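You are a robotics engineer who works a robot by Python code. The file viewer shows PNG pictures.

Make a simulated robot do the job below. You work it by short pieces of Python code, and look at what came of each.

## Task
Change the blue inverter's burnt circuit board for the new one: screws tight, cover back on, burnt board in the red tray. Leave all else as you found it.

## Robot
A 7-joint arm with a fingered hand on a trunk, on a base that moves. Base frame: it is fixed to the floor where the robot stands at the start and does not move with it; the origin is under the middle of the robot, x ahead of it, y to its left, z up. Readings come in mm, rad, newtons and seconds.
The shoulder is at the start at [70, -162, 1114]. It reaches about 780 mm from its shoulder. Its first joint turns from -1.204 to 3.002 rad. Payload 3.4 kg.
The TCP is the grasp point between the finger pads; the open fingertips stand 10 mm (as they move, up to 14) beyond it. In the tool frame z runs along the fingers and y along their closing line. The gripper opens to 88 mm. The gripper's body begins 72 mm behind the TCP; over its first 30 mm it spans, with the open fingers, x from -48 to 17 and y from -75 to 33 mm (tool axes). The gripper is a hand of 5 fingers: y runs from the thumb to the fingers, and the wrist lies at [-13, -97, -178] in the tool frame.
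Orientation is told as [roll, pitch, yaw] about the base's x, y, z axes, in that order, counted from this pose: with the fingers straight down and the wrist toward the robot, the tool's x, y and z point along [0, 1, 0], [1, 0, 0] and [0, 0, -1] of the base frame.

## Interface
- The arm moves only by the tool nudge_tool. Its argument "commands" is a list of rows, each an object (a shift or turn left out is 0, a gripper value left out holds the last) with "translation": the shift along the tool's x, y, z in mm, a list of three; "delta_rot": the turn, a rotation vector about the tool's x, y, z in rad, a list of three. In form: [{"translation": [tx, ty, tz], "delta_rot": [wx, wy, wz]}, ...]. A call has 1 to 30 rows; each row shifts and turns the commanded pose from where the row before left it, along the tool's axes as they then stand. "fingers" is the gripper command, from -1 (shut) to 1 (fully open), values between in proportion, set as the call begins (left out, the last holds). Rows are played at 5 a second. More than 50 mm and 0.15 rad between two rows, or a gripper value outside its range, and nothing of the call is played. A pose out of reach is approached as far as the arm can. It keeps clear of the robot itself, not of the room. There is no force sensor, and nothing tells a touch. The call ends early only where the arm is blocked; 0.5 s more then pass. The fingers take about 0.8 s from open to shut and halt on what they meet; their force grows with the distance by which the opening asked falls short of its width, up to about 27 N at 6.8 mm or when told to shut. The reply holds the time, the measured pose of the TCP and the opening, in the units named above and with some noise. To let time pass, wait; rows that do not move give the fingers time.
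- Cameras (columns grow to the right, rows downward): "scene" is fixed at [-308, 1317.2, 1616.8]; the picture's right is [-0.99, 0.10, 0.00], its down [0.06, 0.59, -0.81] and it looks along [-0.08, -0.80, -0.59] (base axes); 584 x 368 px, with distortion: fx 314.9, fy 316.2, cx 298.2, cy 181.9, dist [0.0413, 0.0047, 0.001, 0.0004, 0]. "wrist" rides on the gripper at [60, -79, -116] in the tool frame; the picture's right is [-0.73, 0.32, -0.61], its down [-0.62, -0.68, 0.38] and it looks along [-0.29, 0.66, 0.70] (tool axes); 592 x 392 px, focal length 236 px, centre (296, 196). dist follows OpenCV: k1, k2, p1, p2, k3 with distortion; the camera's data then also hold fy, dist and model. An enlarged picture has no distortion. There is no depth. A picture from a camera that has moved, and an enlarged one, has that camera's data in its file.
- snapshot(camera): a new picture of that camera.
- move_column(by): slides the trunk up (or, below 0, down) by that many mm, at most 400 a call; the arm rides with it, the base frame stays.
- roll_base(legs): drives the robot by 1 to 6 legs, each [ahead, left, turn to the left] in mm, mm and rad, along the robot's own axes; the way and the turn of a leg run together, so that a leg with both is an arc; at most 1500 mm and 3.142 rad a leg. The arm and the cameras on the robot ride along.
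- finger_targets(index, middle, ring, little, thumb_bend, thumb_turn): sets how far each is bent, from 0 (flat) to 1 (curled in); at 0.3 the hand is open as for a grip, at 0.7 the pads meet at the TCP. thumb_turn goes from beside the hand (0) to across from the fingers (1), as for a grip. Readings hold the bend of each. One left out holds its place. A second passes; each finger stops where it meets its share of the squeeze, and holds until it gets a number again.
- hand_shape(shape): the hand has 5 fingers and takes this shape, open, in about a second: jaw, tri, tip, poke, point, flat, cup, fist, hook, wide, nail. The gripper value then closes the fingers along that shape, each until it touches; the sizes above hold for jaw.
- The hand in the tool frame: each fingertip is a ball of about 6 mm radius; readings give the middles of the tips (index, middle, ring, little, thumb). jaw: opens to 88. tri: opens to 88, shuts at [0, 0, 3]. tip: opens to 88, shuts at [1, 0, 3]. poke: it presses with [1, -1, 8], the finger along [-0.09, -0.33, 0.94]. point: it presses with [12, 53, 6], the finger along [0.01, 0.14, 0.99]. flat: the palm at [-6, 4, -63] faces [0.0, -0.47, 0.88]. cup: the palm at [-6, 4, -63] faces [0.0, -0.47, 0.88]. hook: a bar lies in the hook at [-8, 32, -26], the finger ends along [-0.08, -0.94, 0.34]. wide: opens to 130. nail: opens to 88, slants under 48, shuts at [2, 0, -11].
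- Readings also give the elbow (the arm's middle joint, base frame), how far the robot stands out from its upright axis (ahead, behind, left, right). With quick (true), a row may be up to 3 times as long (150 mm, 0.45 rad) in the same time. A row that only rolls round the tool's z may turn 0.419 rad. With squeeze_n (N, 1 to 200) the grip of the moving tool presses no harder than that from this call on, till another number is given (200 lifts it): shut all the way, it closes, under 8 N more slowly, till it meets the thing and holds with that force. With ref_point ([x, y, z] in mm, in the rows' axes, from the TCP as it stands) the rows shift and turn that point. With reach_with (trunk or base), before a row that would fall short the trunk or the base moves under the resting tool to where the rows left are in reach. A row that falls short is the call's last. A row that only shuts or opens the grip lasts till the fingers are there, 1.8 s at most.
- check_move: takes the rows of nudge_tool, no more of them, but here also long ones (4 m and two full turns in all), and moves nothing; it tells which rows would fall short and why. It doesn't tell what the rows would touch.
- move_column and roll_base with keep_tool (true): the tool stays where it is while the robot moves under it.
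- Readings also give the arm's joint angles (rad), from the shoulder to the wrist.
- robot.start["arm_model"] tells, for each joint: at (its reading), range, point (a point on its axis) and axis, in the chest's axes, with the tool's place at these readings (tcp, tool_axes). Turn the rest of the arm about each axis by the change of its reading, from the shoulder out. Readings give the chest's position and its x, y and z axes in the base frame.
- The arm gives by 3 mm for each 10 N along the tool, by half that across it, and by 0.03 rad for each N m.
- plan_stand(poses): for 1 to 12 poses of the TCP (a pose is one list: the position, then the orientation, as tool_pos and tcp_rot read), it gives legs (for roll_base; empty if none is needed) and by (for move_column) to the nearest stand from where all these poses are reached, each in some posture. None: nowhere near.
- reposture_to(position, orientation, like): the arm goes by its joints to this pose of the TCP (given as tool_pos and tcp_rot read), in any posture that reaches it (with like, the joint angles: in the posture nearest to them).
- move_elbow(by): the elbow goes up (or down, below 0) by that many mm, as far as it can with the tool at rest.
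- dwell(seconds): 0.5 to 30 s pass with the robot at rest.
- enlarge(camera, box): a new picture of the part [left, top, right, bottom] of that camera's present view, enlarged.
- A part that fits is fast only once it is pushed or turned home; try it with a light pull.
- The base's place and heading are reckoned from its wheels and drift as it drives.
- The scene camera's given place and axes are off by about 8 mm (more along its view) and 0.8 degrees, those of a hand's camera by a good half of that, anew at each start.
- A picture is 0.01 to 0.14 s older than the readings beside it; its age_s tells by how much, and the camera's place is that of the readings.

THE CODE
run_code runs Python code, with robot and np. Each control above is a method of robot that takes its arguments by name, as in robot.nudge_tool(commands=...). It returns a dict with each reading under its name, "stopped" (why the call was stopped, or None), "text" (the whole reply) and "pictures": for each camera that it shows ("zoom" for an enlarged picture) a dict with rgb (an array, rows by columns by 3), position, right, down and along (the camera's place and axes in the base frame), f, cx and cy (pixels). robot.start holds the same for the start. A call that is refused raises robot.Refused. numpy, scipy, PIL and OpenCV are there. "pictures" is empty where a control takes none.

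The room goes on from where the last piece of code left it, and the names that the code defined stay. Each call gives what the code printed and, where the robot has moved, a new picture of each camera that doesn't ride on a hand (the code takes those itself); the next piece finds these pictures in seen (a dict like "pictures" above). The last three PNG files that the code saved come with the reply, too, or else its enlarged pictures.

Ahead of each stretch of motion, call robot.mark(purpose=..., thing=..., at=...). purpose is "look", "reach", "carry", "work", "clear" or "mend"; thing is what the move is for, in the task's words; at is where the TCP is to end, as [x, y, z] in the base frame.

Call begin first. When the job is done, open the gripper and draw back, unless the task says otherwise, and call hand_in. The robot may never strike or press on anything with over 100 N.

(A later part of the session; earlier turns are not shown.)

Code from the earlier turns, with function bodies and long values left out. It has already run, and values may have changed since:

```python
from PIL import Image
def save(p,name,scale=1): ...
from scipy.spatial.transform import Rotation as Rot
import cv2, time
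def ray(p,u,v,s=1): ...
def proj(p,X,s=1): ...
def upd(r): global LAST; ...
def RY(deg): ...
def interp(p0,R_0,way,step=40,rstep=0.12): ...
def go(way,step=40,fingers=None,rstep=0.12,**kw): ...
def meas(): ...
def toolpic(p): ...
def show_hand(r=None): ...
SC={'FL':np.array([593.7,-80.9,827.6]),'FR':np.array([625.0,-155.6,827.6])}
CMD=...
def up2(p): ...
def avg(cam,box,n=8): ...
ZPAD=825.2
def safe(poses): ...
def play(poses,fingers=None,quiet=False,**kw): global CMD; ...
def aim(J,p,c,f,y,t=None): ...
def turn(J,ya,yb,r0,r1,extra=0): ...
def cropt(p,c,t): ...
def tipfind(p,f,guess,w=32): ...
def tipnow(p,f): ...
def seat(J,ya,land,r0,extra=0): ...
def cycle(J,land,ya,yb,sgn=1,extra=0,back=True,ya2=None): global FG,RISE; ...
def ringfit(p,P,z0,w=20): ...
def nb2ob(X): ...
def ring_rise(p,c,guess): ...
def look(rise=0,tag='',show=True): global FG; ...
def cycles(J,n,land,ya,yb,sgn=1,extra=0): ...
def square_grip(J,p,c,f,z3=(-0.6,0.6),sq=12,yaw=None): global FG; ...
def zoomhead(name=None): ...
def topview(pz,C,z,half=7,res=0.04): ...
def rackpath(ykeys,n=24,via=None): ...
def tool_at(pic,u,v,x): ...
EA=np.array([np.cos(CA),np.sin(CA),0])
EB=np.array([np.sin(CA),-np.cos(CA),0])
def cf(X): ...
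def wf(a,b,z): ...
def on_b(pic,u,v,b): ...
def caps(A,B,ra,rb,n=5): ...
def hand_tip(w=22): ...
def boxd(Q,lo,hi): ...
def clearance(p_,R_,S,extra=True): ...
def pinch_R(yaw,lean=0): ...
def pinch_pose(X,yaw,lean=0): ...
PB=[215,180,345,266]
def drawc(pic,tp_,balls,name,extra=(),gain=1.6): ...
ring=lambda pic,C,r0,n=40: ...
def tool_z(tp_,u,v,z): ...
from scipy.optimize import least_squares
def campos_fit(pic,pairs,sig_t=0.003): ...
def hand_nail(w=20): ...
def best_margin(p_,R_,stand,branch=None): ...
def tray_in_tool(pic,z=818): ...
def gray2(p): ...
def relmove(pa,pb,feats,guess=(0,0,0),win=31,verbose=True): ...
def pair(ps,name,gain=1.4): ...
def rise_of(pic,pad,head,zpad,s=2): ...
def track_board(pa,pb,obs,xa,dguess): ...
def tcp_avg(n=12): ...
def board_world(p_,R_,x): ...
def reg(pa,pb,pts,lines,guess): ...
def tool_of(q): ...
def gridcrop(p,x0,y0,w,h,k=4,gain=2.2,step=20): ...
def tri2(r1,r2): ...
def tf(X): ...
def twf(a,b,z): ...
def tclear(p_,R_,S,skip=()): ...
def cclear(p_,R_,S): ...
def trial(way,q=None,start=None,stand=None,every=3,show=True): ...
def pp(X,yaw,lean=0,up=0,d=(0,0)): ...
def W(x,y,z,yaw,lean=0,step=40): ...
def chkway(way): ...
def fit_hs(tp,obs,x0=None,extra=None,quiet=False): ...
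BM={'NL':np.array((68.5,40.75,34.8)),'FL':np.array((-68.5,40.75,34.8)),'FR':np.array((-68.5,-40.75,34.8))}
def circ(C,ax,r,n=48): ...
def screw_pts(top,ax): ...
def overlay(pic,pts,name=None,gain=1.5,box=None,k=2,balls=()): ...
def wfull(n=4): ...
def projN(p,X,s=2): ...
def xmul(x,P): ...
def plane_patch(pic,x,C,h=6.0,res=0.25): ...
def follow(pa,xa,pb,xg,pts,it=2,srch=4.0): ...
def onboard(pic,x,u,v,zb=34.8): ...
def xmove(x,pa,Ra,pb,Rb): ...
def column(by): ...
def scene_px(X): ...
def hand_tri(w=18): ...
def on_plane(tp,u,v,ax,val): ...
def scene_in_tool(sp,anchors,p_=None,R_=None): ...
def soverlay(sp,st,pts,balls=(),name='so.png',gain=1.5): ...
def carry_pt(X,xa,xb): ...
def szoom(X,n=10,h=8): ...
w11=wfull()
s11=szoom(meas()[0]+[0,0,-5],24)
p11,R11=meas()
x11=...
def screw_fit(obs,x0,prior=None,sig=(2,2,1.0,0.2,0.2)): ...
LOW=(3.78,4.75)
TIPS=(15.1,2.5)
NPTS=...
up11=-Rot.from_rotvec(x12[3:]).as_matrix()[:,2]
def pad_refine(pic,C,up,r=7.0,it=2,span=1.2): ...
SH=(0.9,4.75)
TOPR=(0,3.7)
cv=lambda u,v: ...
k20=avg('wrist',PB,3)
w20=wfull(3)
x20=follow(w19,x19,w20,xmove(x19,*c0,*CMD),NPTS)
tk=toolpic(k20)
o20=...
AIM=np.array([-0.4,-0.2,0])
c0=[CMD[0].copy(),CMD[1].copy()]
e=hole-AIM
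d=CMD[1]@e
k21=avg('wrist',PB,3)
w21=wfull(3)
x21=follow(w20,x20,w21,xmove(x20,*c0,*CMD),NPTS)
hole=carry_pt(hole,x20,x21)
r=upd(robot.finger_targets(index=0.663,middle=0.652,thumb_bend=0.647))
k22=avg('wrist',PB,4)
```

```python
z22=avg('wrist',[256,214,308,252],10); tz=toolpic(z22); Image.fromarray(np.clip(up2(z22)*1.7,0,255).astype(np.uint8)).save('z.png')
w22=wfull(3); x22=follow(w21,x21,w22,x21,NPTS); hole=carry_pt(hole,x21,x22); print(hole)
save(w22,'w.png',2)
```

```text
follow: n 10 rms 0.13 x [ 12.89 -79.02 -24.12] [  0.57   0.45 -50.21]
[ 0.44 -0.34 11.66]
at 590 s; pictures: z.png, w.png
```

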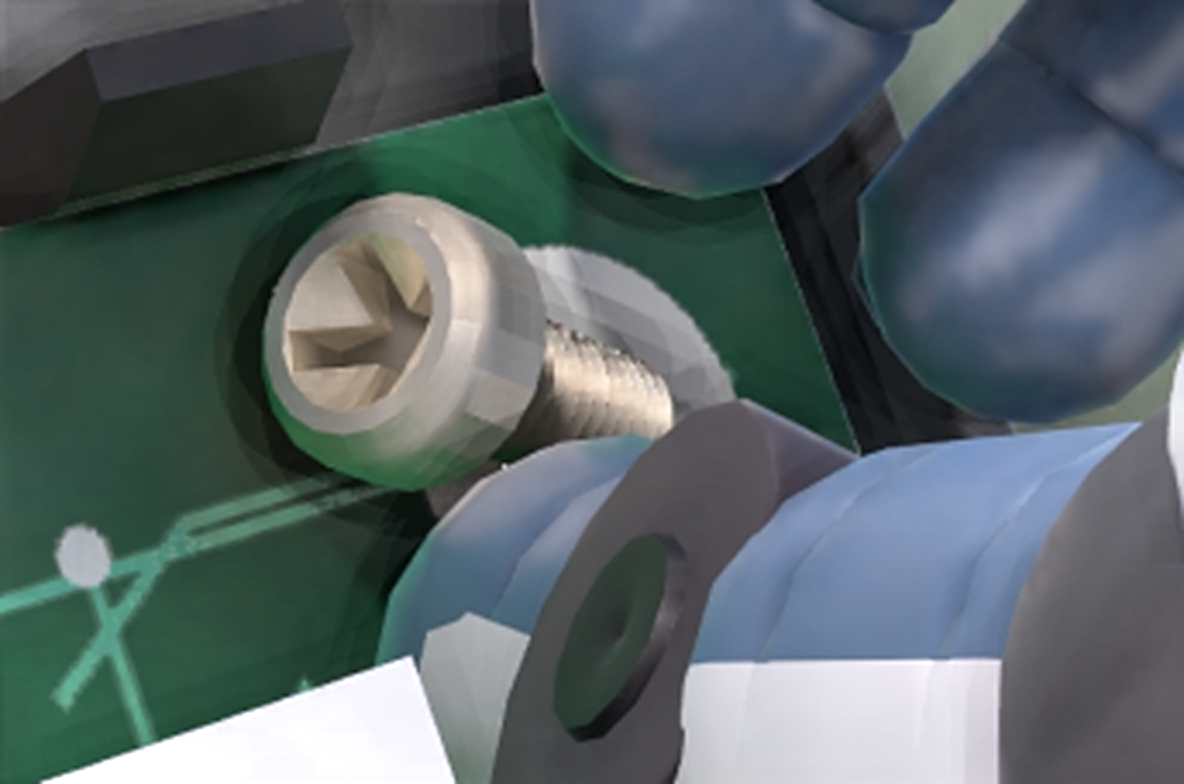

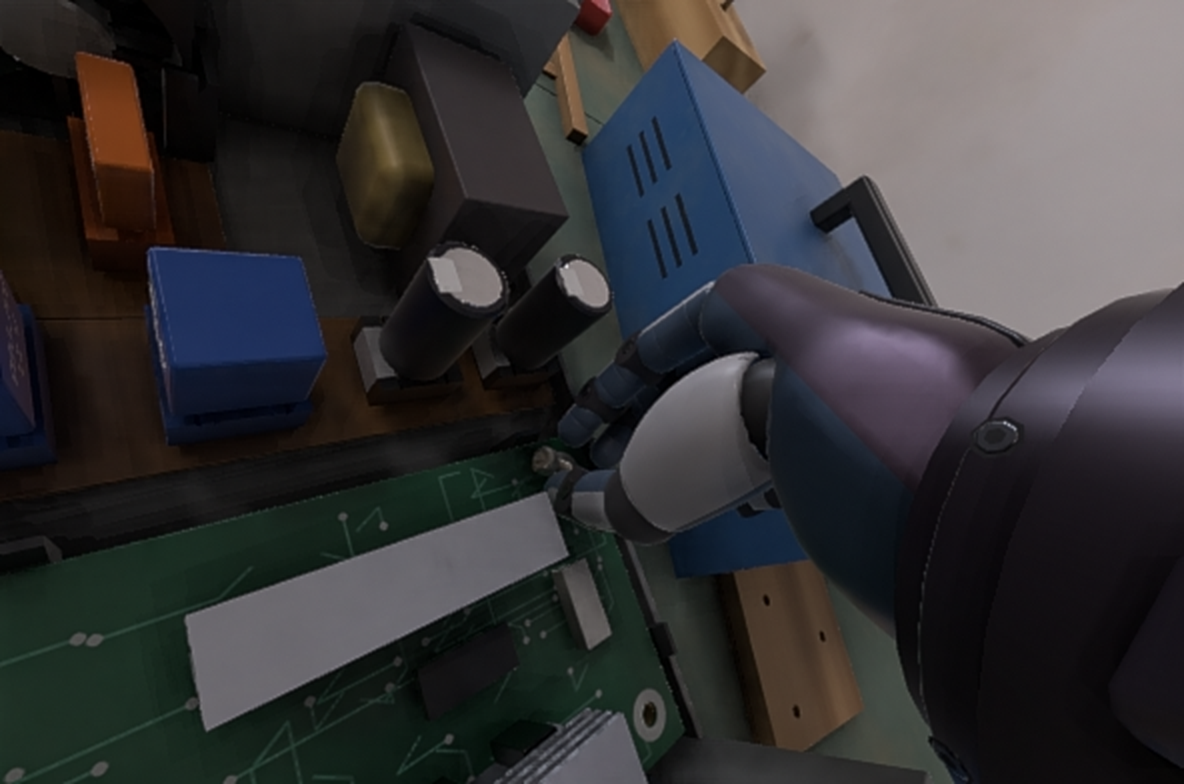

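```python
def screw_fit2(obs,top0,ax0,extra=None,sig_top=(9,9,9),sig_ax=1.0,quiet=False):
    ax0=np.array(ax0,float); ax0/=np.linalg.norm(ax0); a=np.cross(ax0,[0.3,1,0.1]); a/=np.linalg.norm(a); b=np.cross(ax0,a)
    def un(x): ax=ax0+a*x[3]+b*x[4]; return x[:3],ax/np.linalg.norm(ax)
    def res(x):
        top,ax=un(x); o=[]
        for cam,kind,px,s_ in obs:
            if kind=='shank':
                oo,d=ray(cam,*px,2); n=np.cross(d,ax); n/=np.linalg.norm(n); o.append((abs((oo-top)@n)-2.5)*cam['f']*2/np.linalg.norm(top-oo)/s_)
            elif kind[1]==0: o+=list((proj(cam,top-ax*kind[0],2)-np.array(px))/s_)
            else:
                C=projN(cam,circ(top-ax*kind[0],ax,kind[1],240)); dd=np.linalg.norm(C-np.array(px),axis=1); i=dd.argmin(); t=C[(i+1)%240]-C[i-1]; t/=np.linalg.norm(t); e=np.array(px)-C[i]; o.append((e[0]*t[1]-e[1]*t[0])/s_)
        return np.r_[o,(x[:3]-top0)/np.array(sig_top),x[3:]/sig_ax,extra(top,ax) if extra else []]
    s=least_squares(res,np.r_[top0,0,0]); top,ax=un(s.x)
    if not quiet: print('top',top,'axis',ax,'tip',top-ax*15.78,'res',s.fun.round(1))
    return top,ax
o22=[(tz,TOPR,p,2.0) for p in [(360,222),(420,228),(452,290),(420,390),(340,433),(283,400),(270,340),(300,262)]]+[(tz,LOW,p,2.0) for p in [(548,335),(520,420),(470,473),(525,260)]]+[(tz,SH,p,2.0) for p in [(395,193),(263,350),(330,463)]]+[(tz,'shank',p,2.0) for p in [(560,325),(640,362)]]+[(tz,TIPS,p,3.0) for p in [(672,410)]]
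def rest(top,ax,C=hole,up=up11): return [(min((circ(top-ax*3.78,ax,4.75)-C)@up))/0.05]
L1=screw_fit2(o22,np.array([13,0,6.]),[0.9,0,-0.4],rest); print('tip above pad',(L1[0]-L1[1]*15.78-hole)@up11,'elev',np.degrees(np.arcsin(L1[1]@up11)))
screw_fit2(o22,np.array([13,0,6.]),[0.9,0,-0.4])
overlay(z22,np.vstack([screw_pts(*L1),circ(hole,up11,7),circ(hole,up11,3.4)]),'o.png',k=1,gain=1.5)
```

```text
top [11.72 -5.75  5.78] axis [ 0.83 -0.42 -0.37] tip [-1.39  0.85 11.6 ] res [ 4.1  2.2  0.6  0.5  1.7  1.6  1.3  1.9  0.6  1.1  1.5  4.1  2.8  2.   5.   1.3  1.4  4.  -0.1 -0.6 -0.   0.1  0.4 -0.9]
tip above pad 0.09194532022250357 elev 20.981908316547592
top [ 9.86 -2.63 10.71] axis [ 0.81 -0.44 -0.38] tip [-2.99  4.28 16.72] res [ 1.7 -0.   0.3  1.2  0.6 -1.1 -1.1 -0.2 -1.8 -1.  -1.   1.3  0.3 -0.2  2.4  0.9 -0.1  0.1 -0.3 -0.3  0.5  0.1  0.5]
at 590 s; pictures: o.png
```

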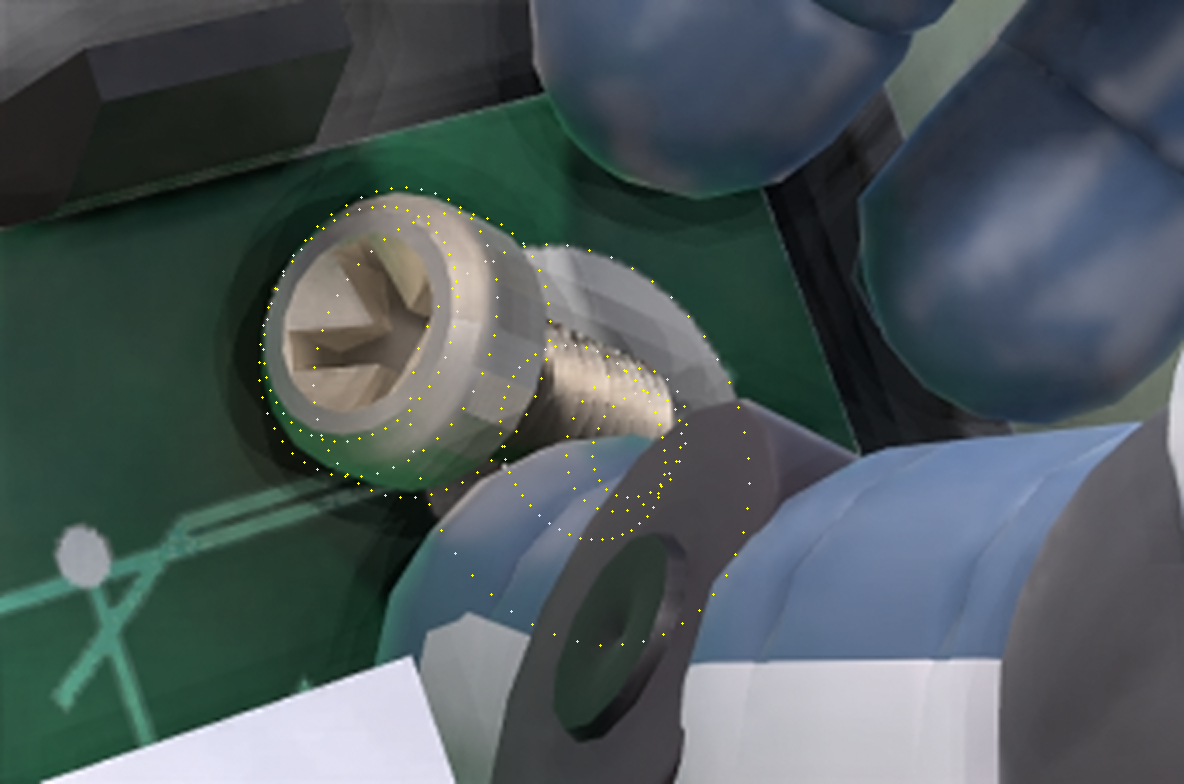

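```python
robot.mark(purpose='mend',thing='screw',at=[574,-80,836])
Rr=Rot.from_rotvec(x22[3:]).as_matrix()
LB={'top':(L1[0]-x22[:3])@Rr,'ax':L1[1]@Rr,'hole':(hole-x22[:3])@Rr}; print(LB)
c0=[CMD[0].copy(),CMD[1].copy()]
r=go([(CMD[0]+[0,0,12],CMD[1],6),(CMD[0]+[-4,-3,42],CMD[1],15)])
r=upd(robot.hand_shape(shape='poke')); show_hand()
w23=wfull(3); x23=follow(w11,x11,w23,xmove(x22,*c0,*CMD),NPTS); save(w23,'w.png',2)
k23=avg('wrist',[200,170,330,280],6); save(k23,'k.png',2)
s23=szoom(meas()[0]+[0,0,5],12); save(s23,'s.png',2)
```

```text
{'top': array([-57.38,  46.15,  29.02]), 'ax': array([ 0.86,  0.37, -0.36]), 'hole': array([-68.81,  40.98,  34.8 ])}
t 590.9 pos [586.6, -82.3, 881.0] err [ 2.82 -1.56 -6.83] [ 0.25 -0.39  0.68] w 8.4 q [0.895, 1.775, -2.0, 1.628, 0.436, 0.342, 0.806] h 1274.2
 bend [0.69, 0.9, 0.91, 0.92, 1.0, 0.91] tips [[1.7, 2.2, 2.9], [-9.2, -2.7, -34.6], [-20.5, -5.6, -42.7], [-33.0, -6.5, -47.0], [10.9, 0.2, -31.8]] w 0.1
follow: n 16 rms 0.40 x [ 11.38 -74.28  18.35] [  0.65   0.5  -50.24]
at 592 s; pictures: scene, w.png, k.png, s.png
```

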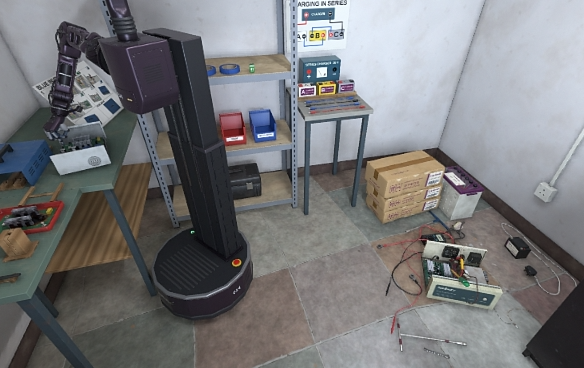

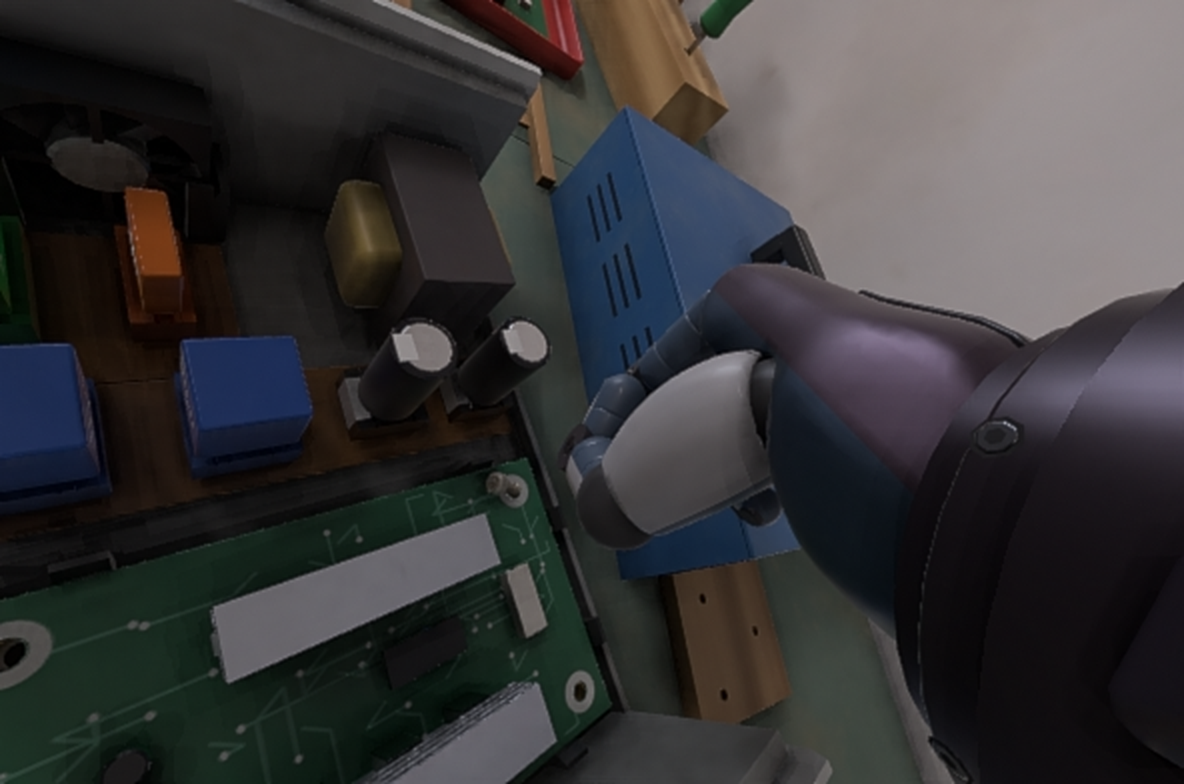

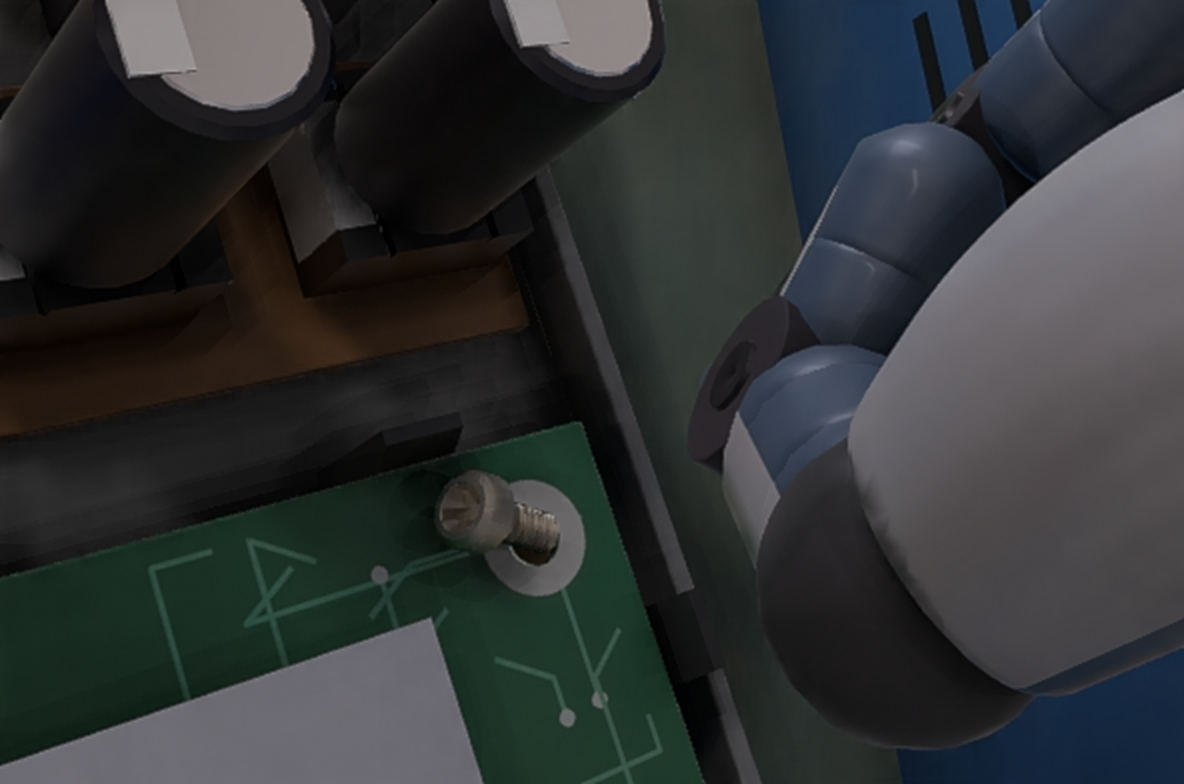

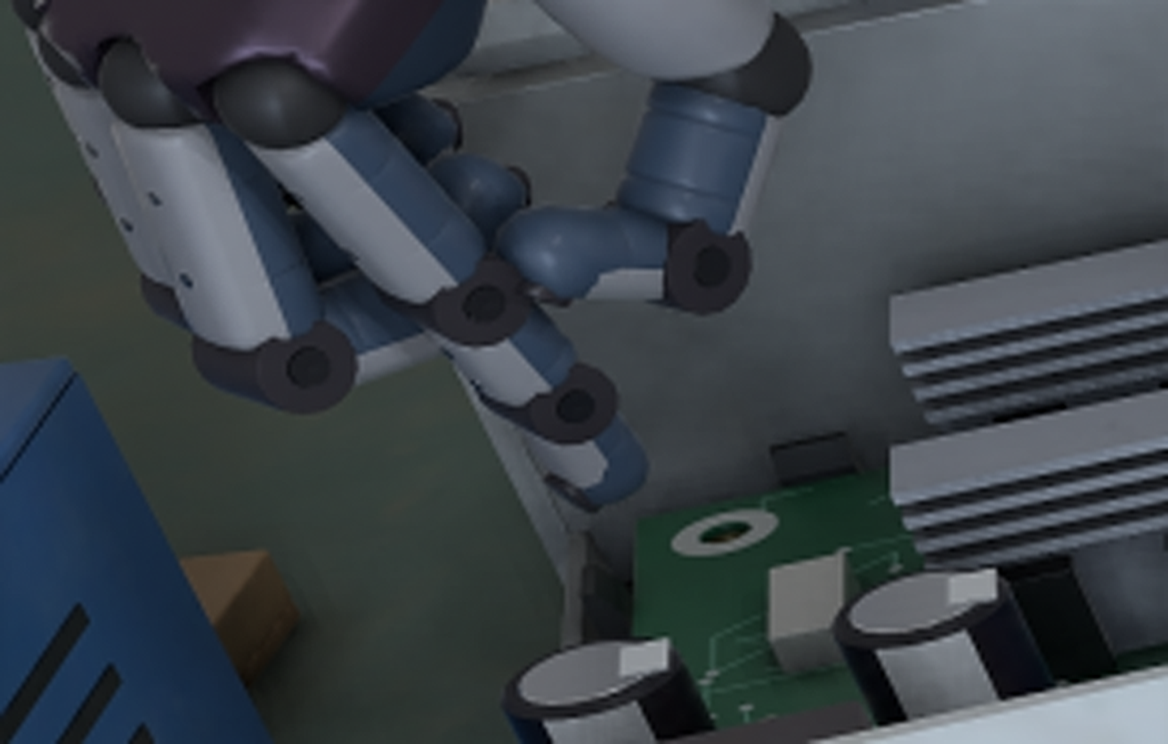

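```python
z23=avg('wrist',[238,232,272,256],10); Image.fromarray(np.clip(up2(z23)*2.0,0,255).astype(np.uint8)).save('z.png')
p23,R23=meas()
st23=scene_in_tool(s23,[(xmul(x23,BM['FR'][None])[0],(724,532)),(xmul(x23,np.array([[-34.2,34.1,0]]))[0],(891,474)),(xmul(x23,np.array([[-34.2,-34.1,0]]))[0],(890,298))],p23,R23)
o,d=ray(st23,603,463,2)
for xx in (1.5,2.0,2.5,3.0): print(o+d*(xx-o[0])/d[0])
im=soverlay(s23,st23,np.zeros((0,3)),[(o+d*(2.3-o[0])/d[0],5.6)],None,2.2); Image.fromarray(cv2.resize(im[340:560,470:750],None,fx=4,fy=4,interpolation=cv2.INTER_CUBIC)).save('so.png')
R23b=Rot.from_rotvec(x23[3:]).as_matrix()
overlay(z23,np.vstack([screw_pts(xmul(x23,LB['top'][None])[0],R23b@LB['ax']),circ(xmul(x23,LB['hole'][None])[0],up11,7),circ(xmul(x23,LB['hole'][None])[0],up11,3.4)]),'o.png',k=1,gain=1.8)
```

```text
anchor shifts [[0.38, -1.03, -0.42], [0.69, 0.44, 1.84], [0.21, -1.34, -1.19]]
[1.5  1.11 3.58]
[2.   1.39 3.33]
[2.5  1.68 3.08]
[3.   1.96 2.83]
at 592 s; pictures: z.png, so.png, o.png
```

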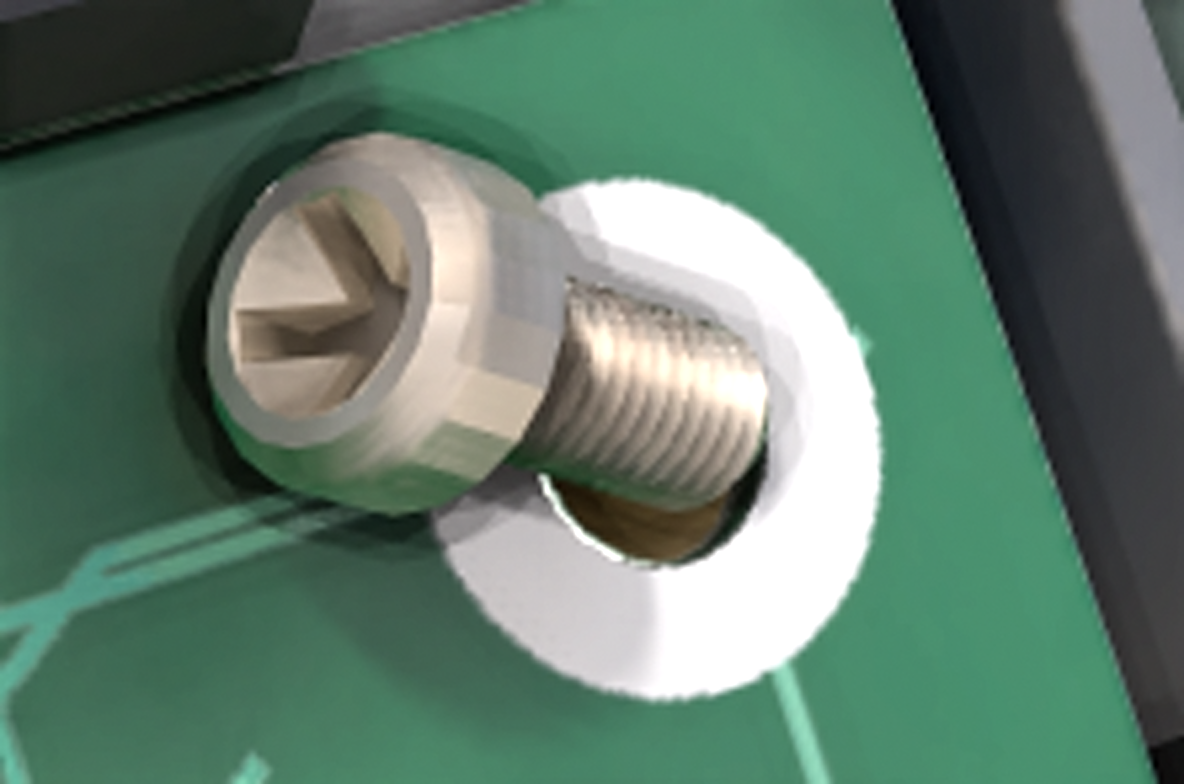

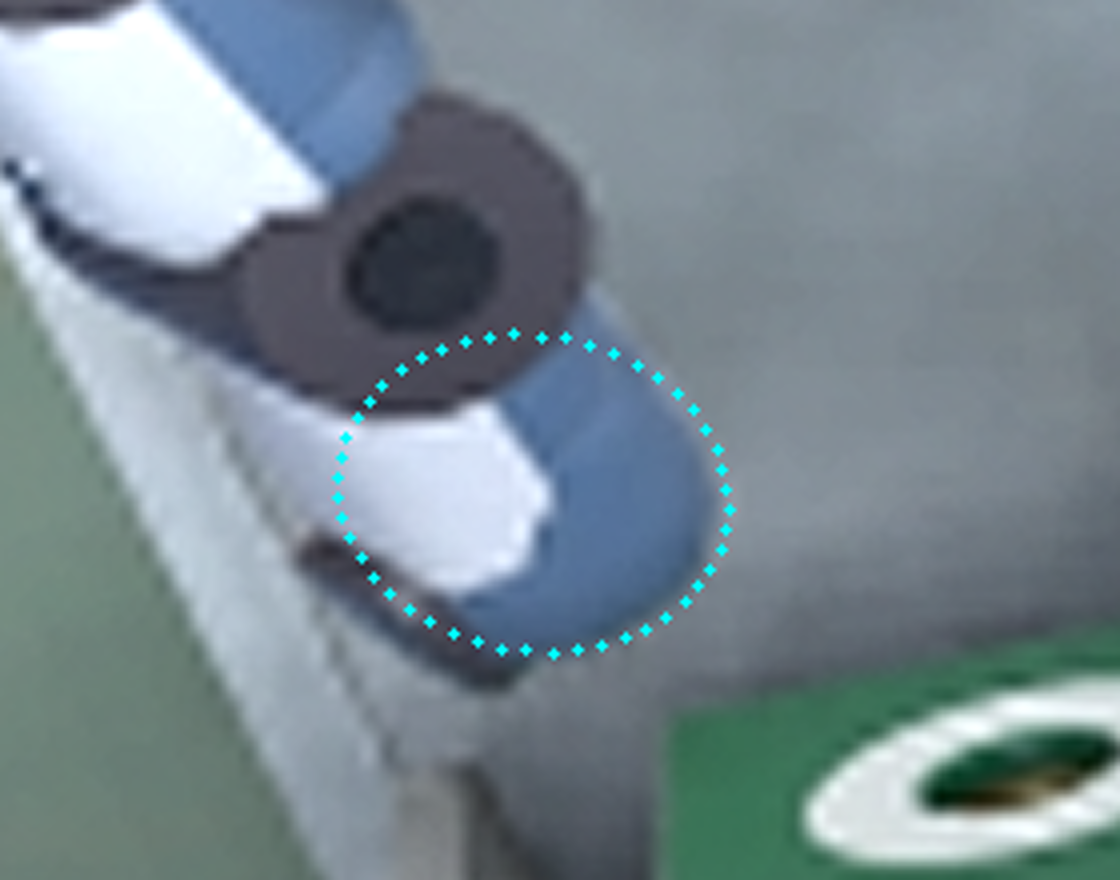

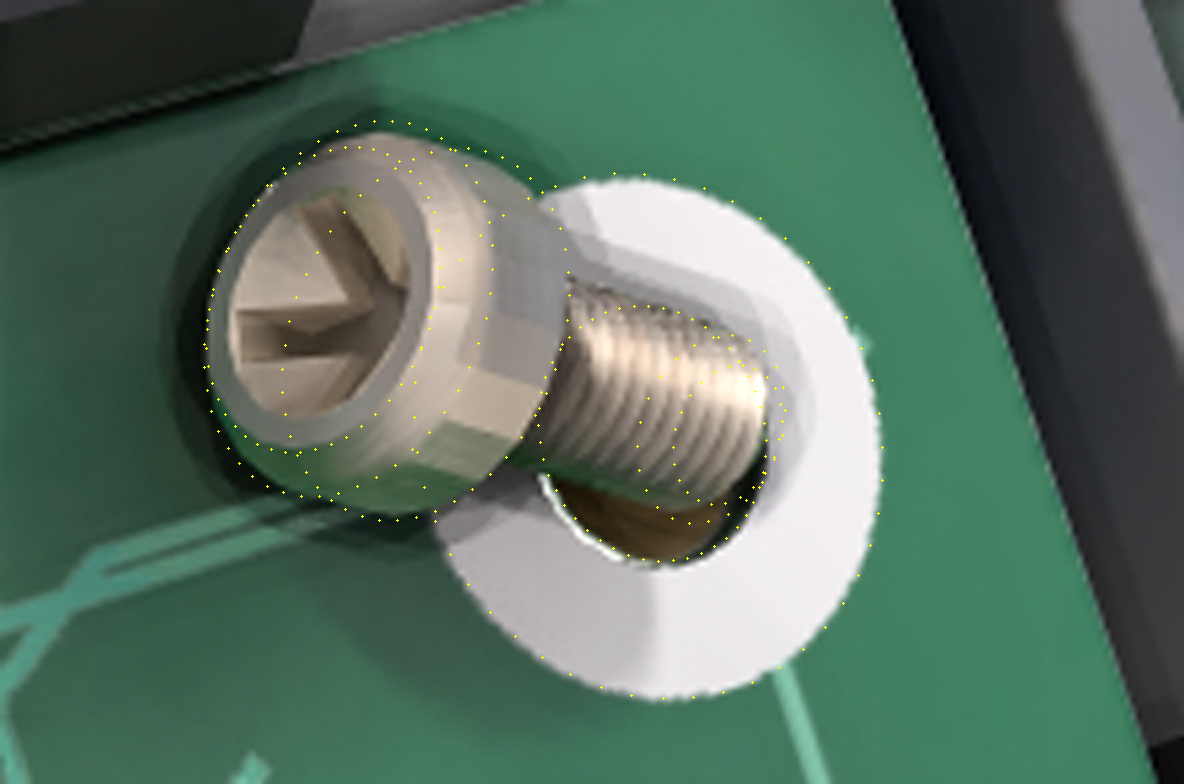

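```python
IP=tri2(ray(toolpic(k23),733,377,2),ray(st23,711,265,2)); print('thumb IP face',IP)
BALL=np.array([2.1,1.9,3.2])
def hand_poke():
    S=caps((5,26,-66),(4,15,-29),9,7.5)+caps((4,15,-29),(3,7,-11),7.5,7)+caps((3,7,-11),BALL,7,5.6)
    ip=IP[0]-[7,0,0]; S+=caps((0,-22,-78),(8,-34,-55),14,12)+caps((8,-34,-55),ip,10,9)+caps(ip,(11.5,0,-32),9,7)
    return np.vstack([np.array(S),hand_tip(20)[26:]])
SP=hand_poke()
holeW=np.r_[SC['FL'][:2],ZPAD]; dirb=np.r_[LB['ax'][:2],0]; dirb/=np.linalg.norm(dirb); dirW=-EA*dirb[0]-EB*dirb[1]; print(dirW)
for yaw in (62,52,42):
    print(yaw,[cclear(holeW+dirW*s+[0,0,h]-RY(yaw)@BALL,RY(yaw),SP)[:3] for s,h in ((20.5,8.8),(3.5,14.4))])
```

```text
thumb IP face (array([ 16.86, -15.4 , -23.02]), np.float64(0.49661112284341113))
[-1.    0.01 -0.  ]
62 [[(-3.9, 'hs1'), (-0.8, 'tabL'), (11.8, 'cap1')], [(4.4, 'hs1'), (11.0, 'tabL'), (16.4, 'tabF')]]
52 [[(-0.8, 'tabL'), (-0.6, 'hs1'), (13.7, 'cap1')], [(4.0, 'hs1'), (11.0, 'tabL'), (16.4, 'tabF')]]
42 [[(-0.8, 'tabL'), (2.7, 'hs1'), (15.6, 'cap2')], [(4.8, 'hs1'), (11.0, 'tabL'), (16.4, 'tabF')]]
at 592 s; pictures: none, as the robot has not moved
```

```python
def ball_board(x,B=None):
    """(s along the screw, sideways, height) of the ball over the hole"""
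    Rr=Rot.from_rotvec(x[3:]).as_matrix(); q=((BALL if B is None else B)-x[:3])@Rr-LB['hole']; side=np.array([-dirb[1],dirb[0],0])
    return np.array([q@dirb,q@side,-q[2]])
sideW=-EA*(-dirb[1])-EB*dirb[0]
def bw(v): return dirW*v[0]+sideW*v[1]+[0,0,v[2]]
b0=ball_board(x23); print(b0)
R48=RY(48); c0=[CMD[0].copy(),CMD[1].copy()]
def ballcmd(): return CMD[0]+CMD[1]@BALL
T=ballcmd()+bw(np.array([20.5,0,19])-b0)
P=interp(*CMD,[(T+[0,0,8]-R48@BALL,R48,12),(T-R48@BALL,R48,5)]); safe(P); r=play(P)
w24=wfull(3); x24=follow(w23,x23,w24,xmove(x23,*c0,*CMD),NPTS+[BM['NL']]); b1=ball_board(x24); print(b1); save(w24,'w.png',2)
```

```text
[ 4.35 -1.31 51.01]
t 594.0 pos [569.7, -80.2, 848.6] err [ 2.72 -0.81 -7.22] [ 0.51 -0.46  0.47] w 0.1 q [1.536, 1.852, -2.578, 1.705, 0.969, 0.12, 0.326] h 1274.3
follow: n 6 rms 1.40 x [-21.36 -63.51 -13.77] [  0.7    0.43 -64.38]
[21.56  0.04 18.73]
at 594 s; pictures: scene, w.png
```

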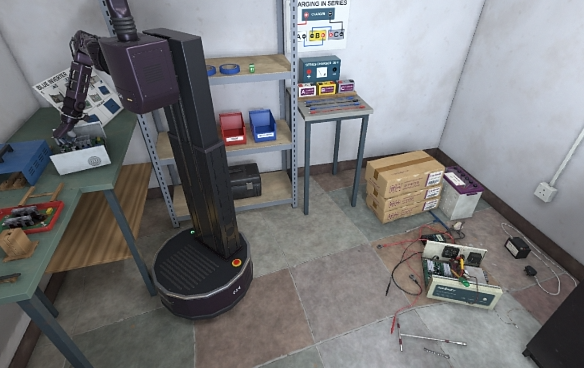

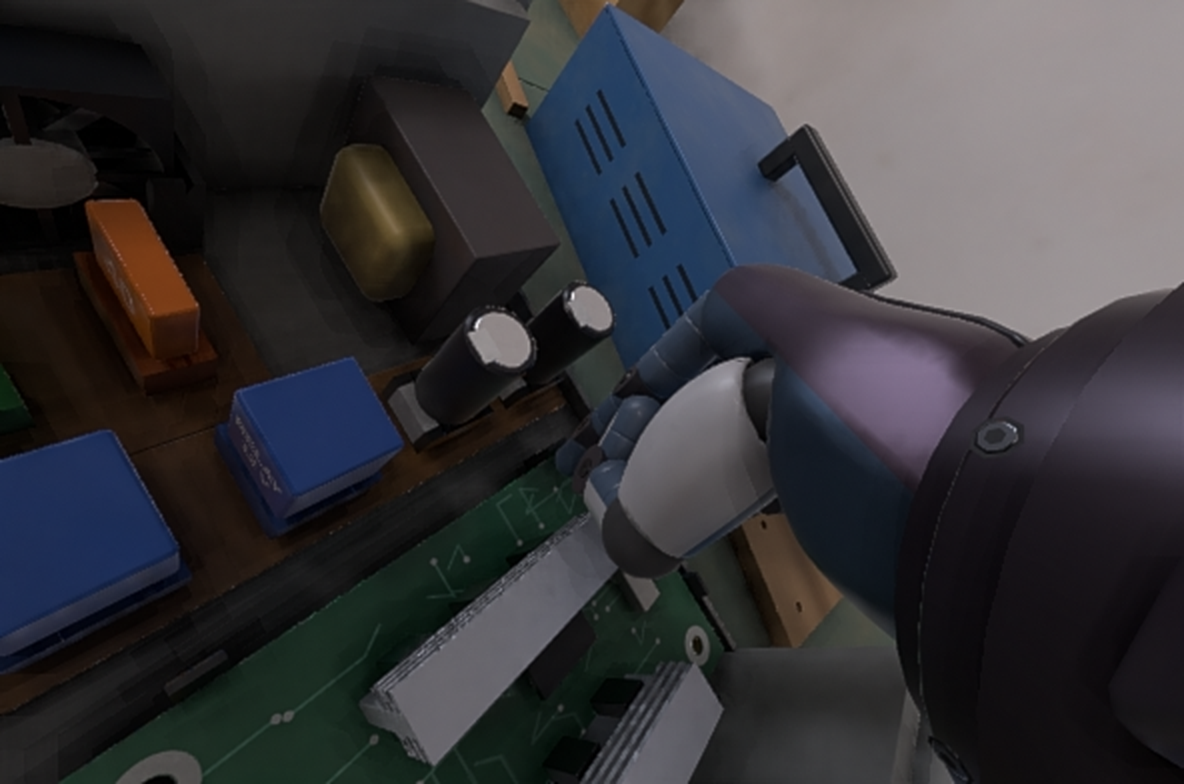

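```python
show_hand()
k24=avg('wrist',PB,6); tk=toolpic(k24)
x24=fit_hs(toolpic(w24),{'pFR':(697,645),'1NL':(372,687),'1NR':(432,766),'2FL':(694,662),'2FR':(723,707)},x24,quiet=False)
w24b=avg('wrist',[40,200,400,392],4)
NP2=[np.array([34.2,34.1,0]),np.array([34.2,18,0]),np.array([-34.2,-18,0]),np.array([-34.2,-34.1,0]),BM['FR'],BM['NL']]+[onboard(w23,x23,u,v) for u,v in [(327,533),(359,539),(140,626),(150,715),(244,735),(226,757),(437,497),(412,497),(505,610),(512,640),(490,665)]]
x24=follow(w23,x23,w24,x24,NP2,srch=2.5); b1=ball_board(x24); print(b1)
Rb=Rot.from_rotvec(x24[3:]).as_matrix()
overlay(k24,np.vstack([screw_pts(xmul(x24,LB['top'][None])[0],Rb@LB['ax']),circ(xmul(x24,LB['hole'][None])[0],up11,7)]),'o.png',k=1,gain=2.2,balls=[(BALL,5.6)])
s24=szoom(meas()[0]+[0,0,5],12); save(s24,'s.png',2)
```

```text
bend [0.71, 0.93, 0.95, 0.96, 1.0, 1.0] tips [[1.5, -2.5, 1.1], [-7.9, -2.5, -39.3], [-21.2, -6.7, -46.8], [-30.2, -6.6, -51.8], [4.5, -3.1, -33.9]] w 0.1
board in tool [-17.77 -63.88 -17.38] [  2.51   1.46 -64.5 ] res [-1.4  1.4  7.   1.1 -7.6  0.4  0.3 -4.   1.8  0.6]
follow: n 9 rms 1.87 x [-21.37 -63.25 -15.08] [  1.36   1.44 -64.42]
[21.36 -0.01 18.41]
at 594 s; pictures: o.png, s.png
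```

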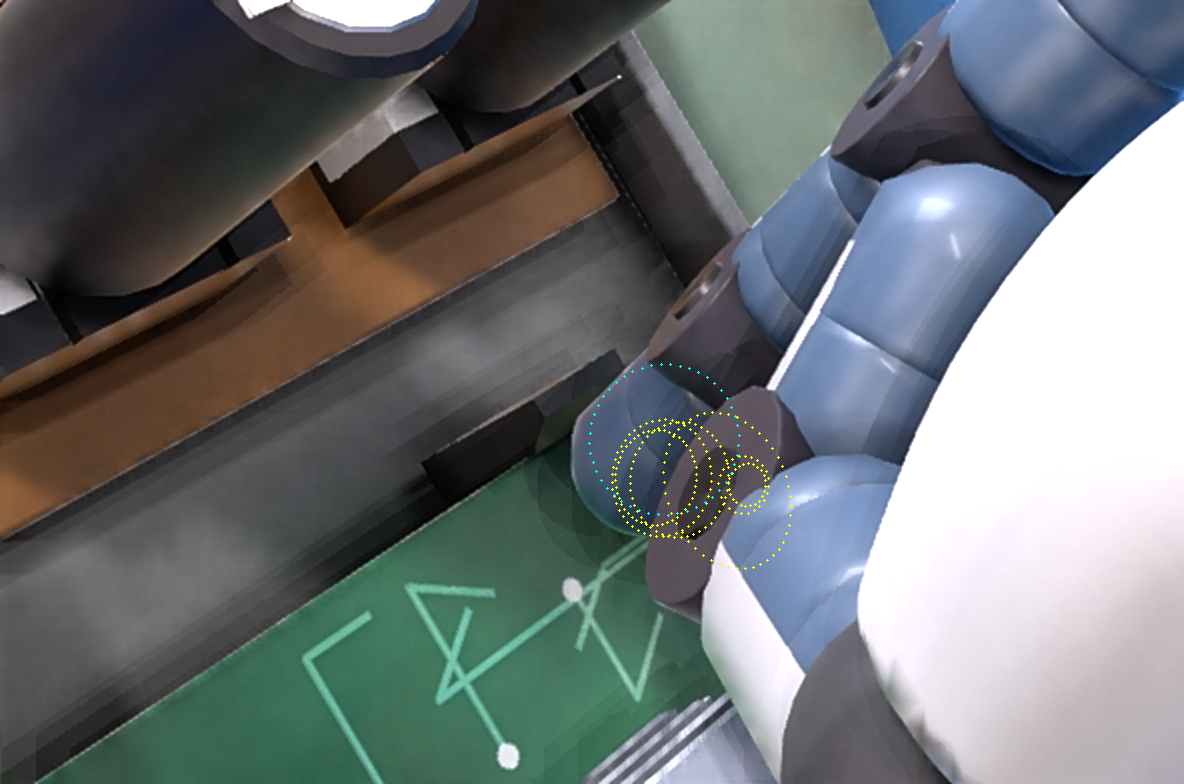

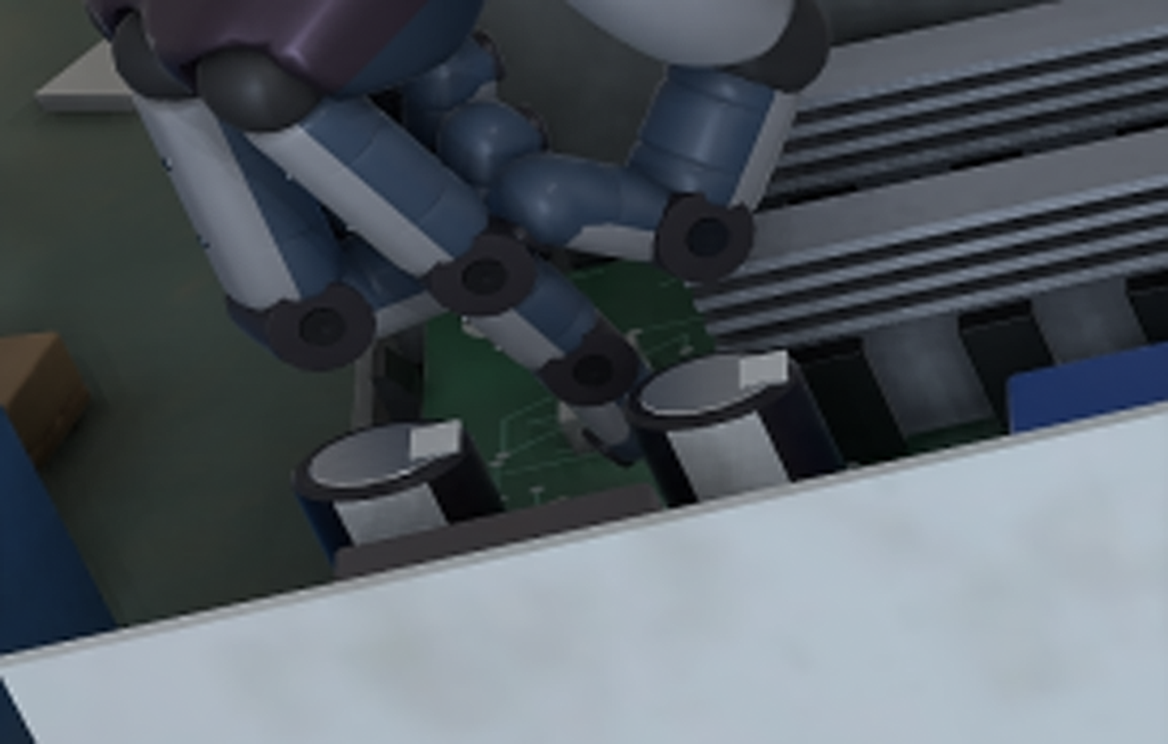

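```python
t23=toolpic(k23)
marks=[(onboard(k23,x23,*a),b) for a,b in [((379,575),(572,590)),((248,540),(407,586)),((246,626),(438,701)),((152,569),(305,659)),((212,552),(370,614)),((316,562),(495,594))]]
far=[(onboard(w23,x23,*a),b) for a,b in [((327,533),(433,562)),((359,539),(466,560)),((140,626),(283,718)),((150,715),(374,740)),((580,691),(697,645))]]+[(np.array([34.2,18,0]),(432,766))]
xg=xmove(x23,*c0,*CMD); tw=toolpic(w24)
def res(x): return np.r_[np.concatenate([(proj(tk,xmul(x,C[None])[0],2)-np.array(b))/2.0 for C,b in marks]),np.concatenate([(proj(tw,xmul(x,C[None])[0],2)-np.array(b))/1.0 for C,b in far]),(x[3:]-xg[3:])/0.004]
s=least_squares(res,xg,loss='soft_l1'); x24=s.x; print(x24[:3],np.degrees(x24[3:]),s.fun.round(1))
for y in (-2.5,-2,-1,0,1):
    B=on_plane(tk,648,460,1,y); print(B,ball_board(x24,B))
p24,R24=meas()
st24=scene_in_tool(s24,[],p24,R24); print('DIP face',tri2(ray(tk,700,290,2),ray(st24,592,370,2)),'PIP',tri2(ray(tk,893,76,2),ray(st24,484,276,2)))
st_=scene_in_tool(s11,[],p11,R11); print('tri DIP',ray(st_,565,342,2))
```

```text
[-21.37 -63.45 -13.25] [  0.67   0.28 -64.35] [ -0.6  -0.1  -0.1   0.3   0.2   0.6   0.7  -0.4  -0.1   0.4  -0.5  -0.3   0.9  -0.3  -0.1  -1.2   1.5  -1.4 -45.5  62.   -0.   -0.    0.2   0.1  -0.2  -0.6
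  -0.5]
[ 3.86 -2.5   0.26] [25.91 -2.19 22.07]
[ 3.54 -2.    0.99] [25.34 -2.01 21.34]
[ 2.9  -1.    2.45] [24.19 -1.66 19.9 ]
[2.27 0.   3.9 ] [23.05 -1.31 18.45]
[1.63 1.   5.36] [21.9  -0.96 17.  ]
DIP face (array([ 11.21,   2.57, -12.15]), np.float64(0.2644313169738096)) PIP (array([ 13.67,  10.58, -31.84]), np.float64(0.18655060721709174))
tri DIP (array([1438.68,  811.44, -709.81]), array([-0.8 , -0.45,  0.39]))
at 594 s; pictures: none, as the robot has not moved
```

```python
BALL=on_plane(tk,648,460,1,-1.7); b1=ball_board(x24); print(BALL,b1)
NP3=[C for C,_ in marks]+[C for C,_ in far[:3]]+[BM['FR'],np.array([34.2,18,0]),np.array([34.2,34.1,0]),np.array([-34.2,-34.1,0]),np.array([-34.2,-18,0]),onboard(w24,x24,374,740),onboard(w24,x24,633,631),onboard(w24,x24,560,710)]
c0=[CMD[0].copy(),CMD[1].copy()]
d=bw(np.array([20.5,0,9.0])-b1)
P=[(CMD[0]+d*[0.7,0.7,0.4],R48),(CMD[0]+d*[1,1,0.75],R48),(CMD[0]+d,R48)]; safe(P); r=play(P); show_hand()
w25=wfull(3); x25=follow(w24,x24,w25,xmove(x24,*c0,*CMD),NP3,srch=3); b2=ball_board(x25); print(b2)
k25=avg('wrist',PB,6); Rb=Rot.from_rotvec(x25[3:]).as_matrix()
overlay(k25,np.vstack([screw_pts(xmul(x25,LB['top'][None])[0],Rb@LB['ax']),xmul(x25,np.array([C for C,_ in marks]))]),'o.png',k=1,gain=2.2,balls=[(BALL,5.6)])
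```

```text
[ 3.35 -1.7   1.43] [24.99 -1.91 20.91]
t 594.9 pos [573.1, -79.6, 837.3] err [ 1.61 -2.06 -6.61] [ 0.51 -0.46  0.59] w 0.1 q [1.401, 1.728, -2.578, 1.656, 1.344, 0.258, 0.054] h 1274.3
 bend [0.71, 0.93, 0.95, 0.96, 1.0, 1.0] tips [[2.0, -0.4, 1.5], [-7.9, -2.5, -39.3], [-21.2, -6.7, -46.8], [-30.2, -6.6, -51.8], [4.8, -2.9, -34.5]] w 0.1
follow: n 12 rms 0.20 x [-19.53 -68.17 -25.19] [  0.68   0.32 -64.3 ]
[20.48  0.6   9.03]
at 595 s; pictures: scene, o.png
```

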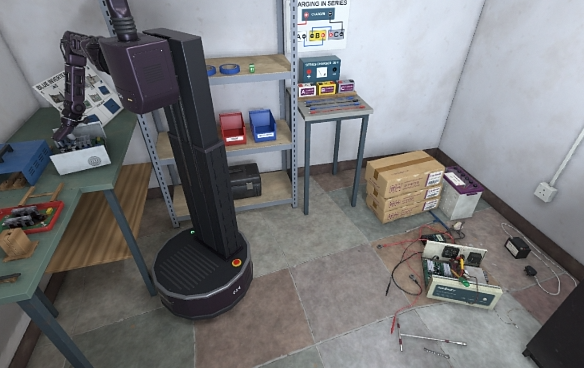

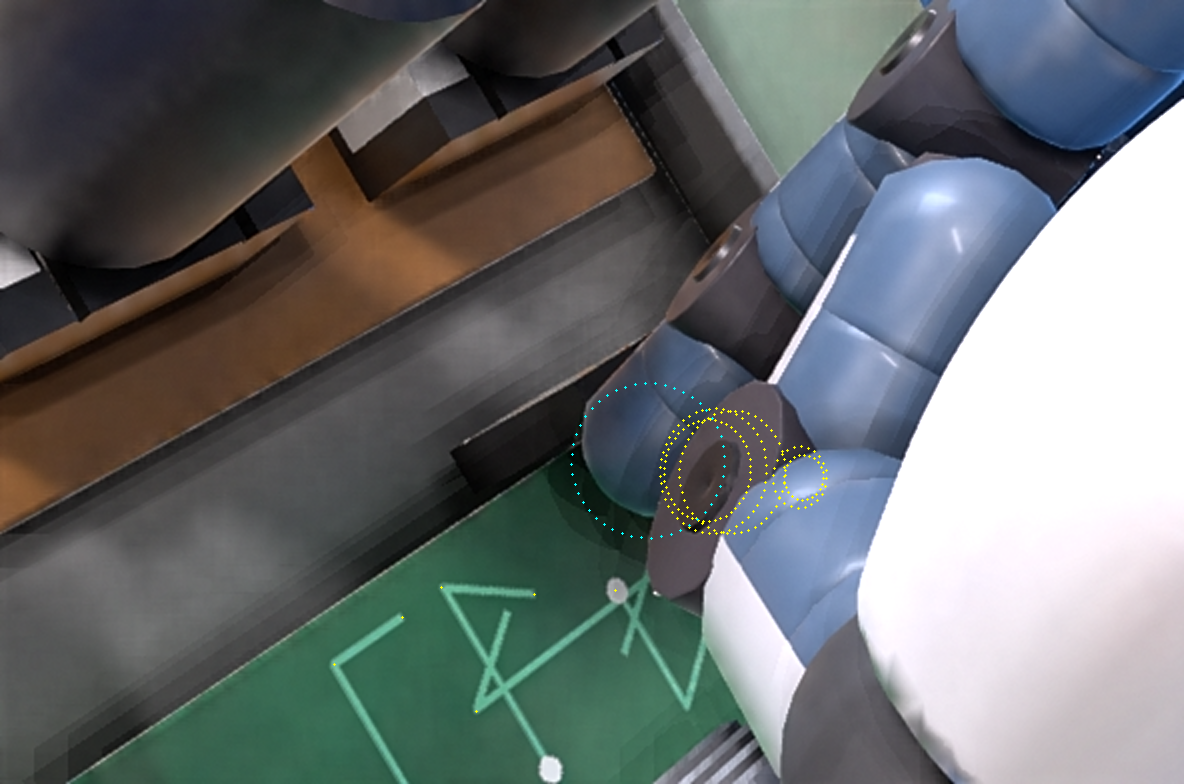

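```python
tk=toolpic(k25)
for y in (-0.5,0,0.5,1.0):
    B=on_plane(tk,658,438,1,y); print(B,ball_board(x25,B))
r=upd(robot.dwell(seconds=0.5)); show_hand()
k26=avg('wrist',PB,6); BALL=on_plane(tk,658,438,1,0.4)
overlay(k26,np.vstack([screw_pts(xmul(x25,LB['top'][None])[0],Rb@LB['ax']),xmul(x25,np.array([C for C,_ in marks]))]),'o.png',k=2,gain=2.2,balls=[(BALL,5.6)],box=(450,200,950,680))
```

```text
[ 3.91 -0.5   0.18] [20.12  1.86 10.3 ]
[3.6  0.   0.89] [19.55  2.04  9.59]
[3.29 0.5  1.6 ] [18.99  2.22  8.89]
[2.98 1.   2.31] [18.42  2.4   8.18]
 bend [0.71, 0.93, 0.95, 0.96, 1.0, 1.0] tips [[2.0, -0.4, 1.5], [-7.9, -2.5, -39.3], [-21.2, -6.7, -46.8], [-30.2, -6.6, -51.8], [4.8, -2.9, -34.5]] w 0.1
at 595 s; pictures: scene, o.png
```

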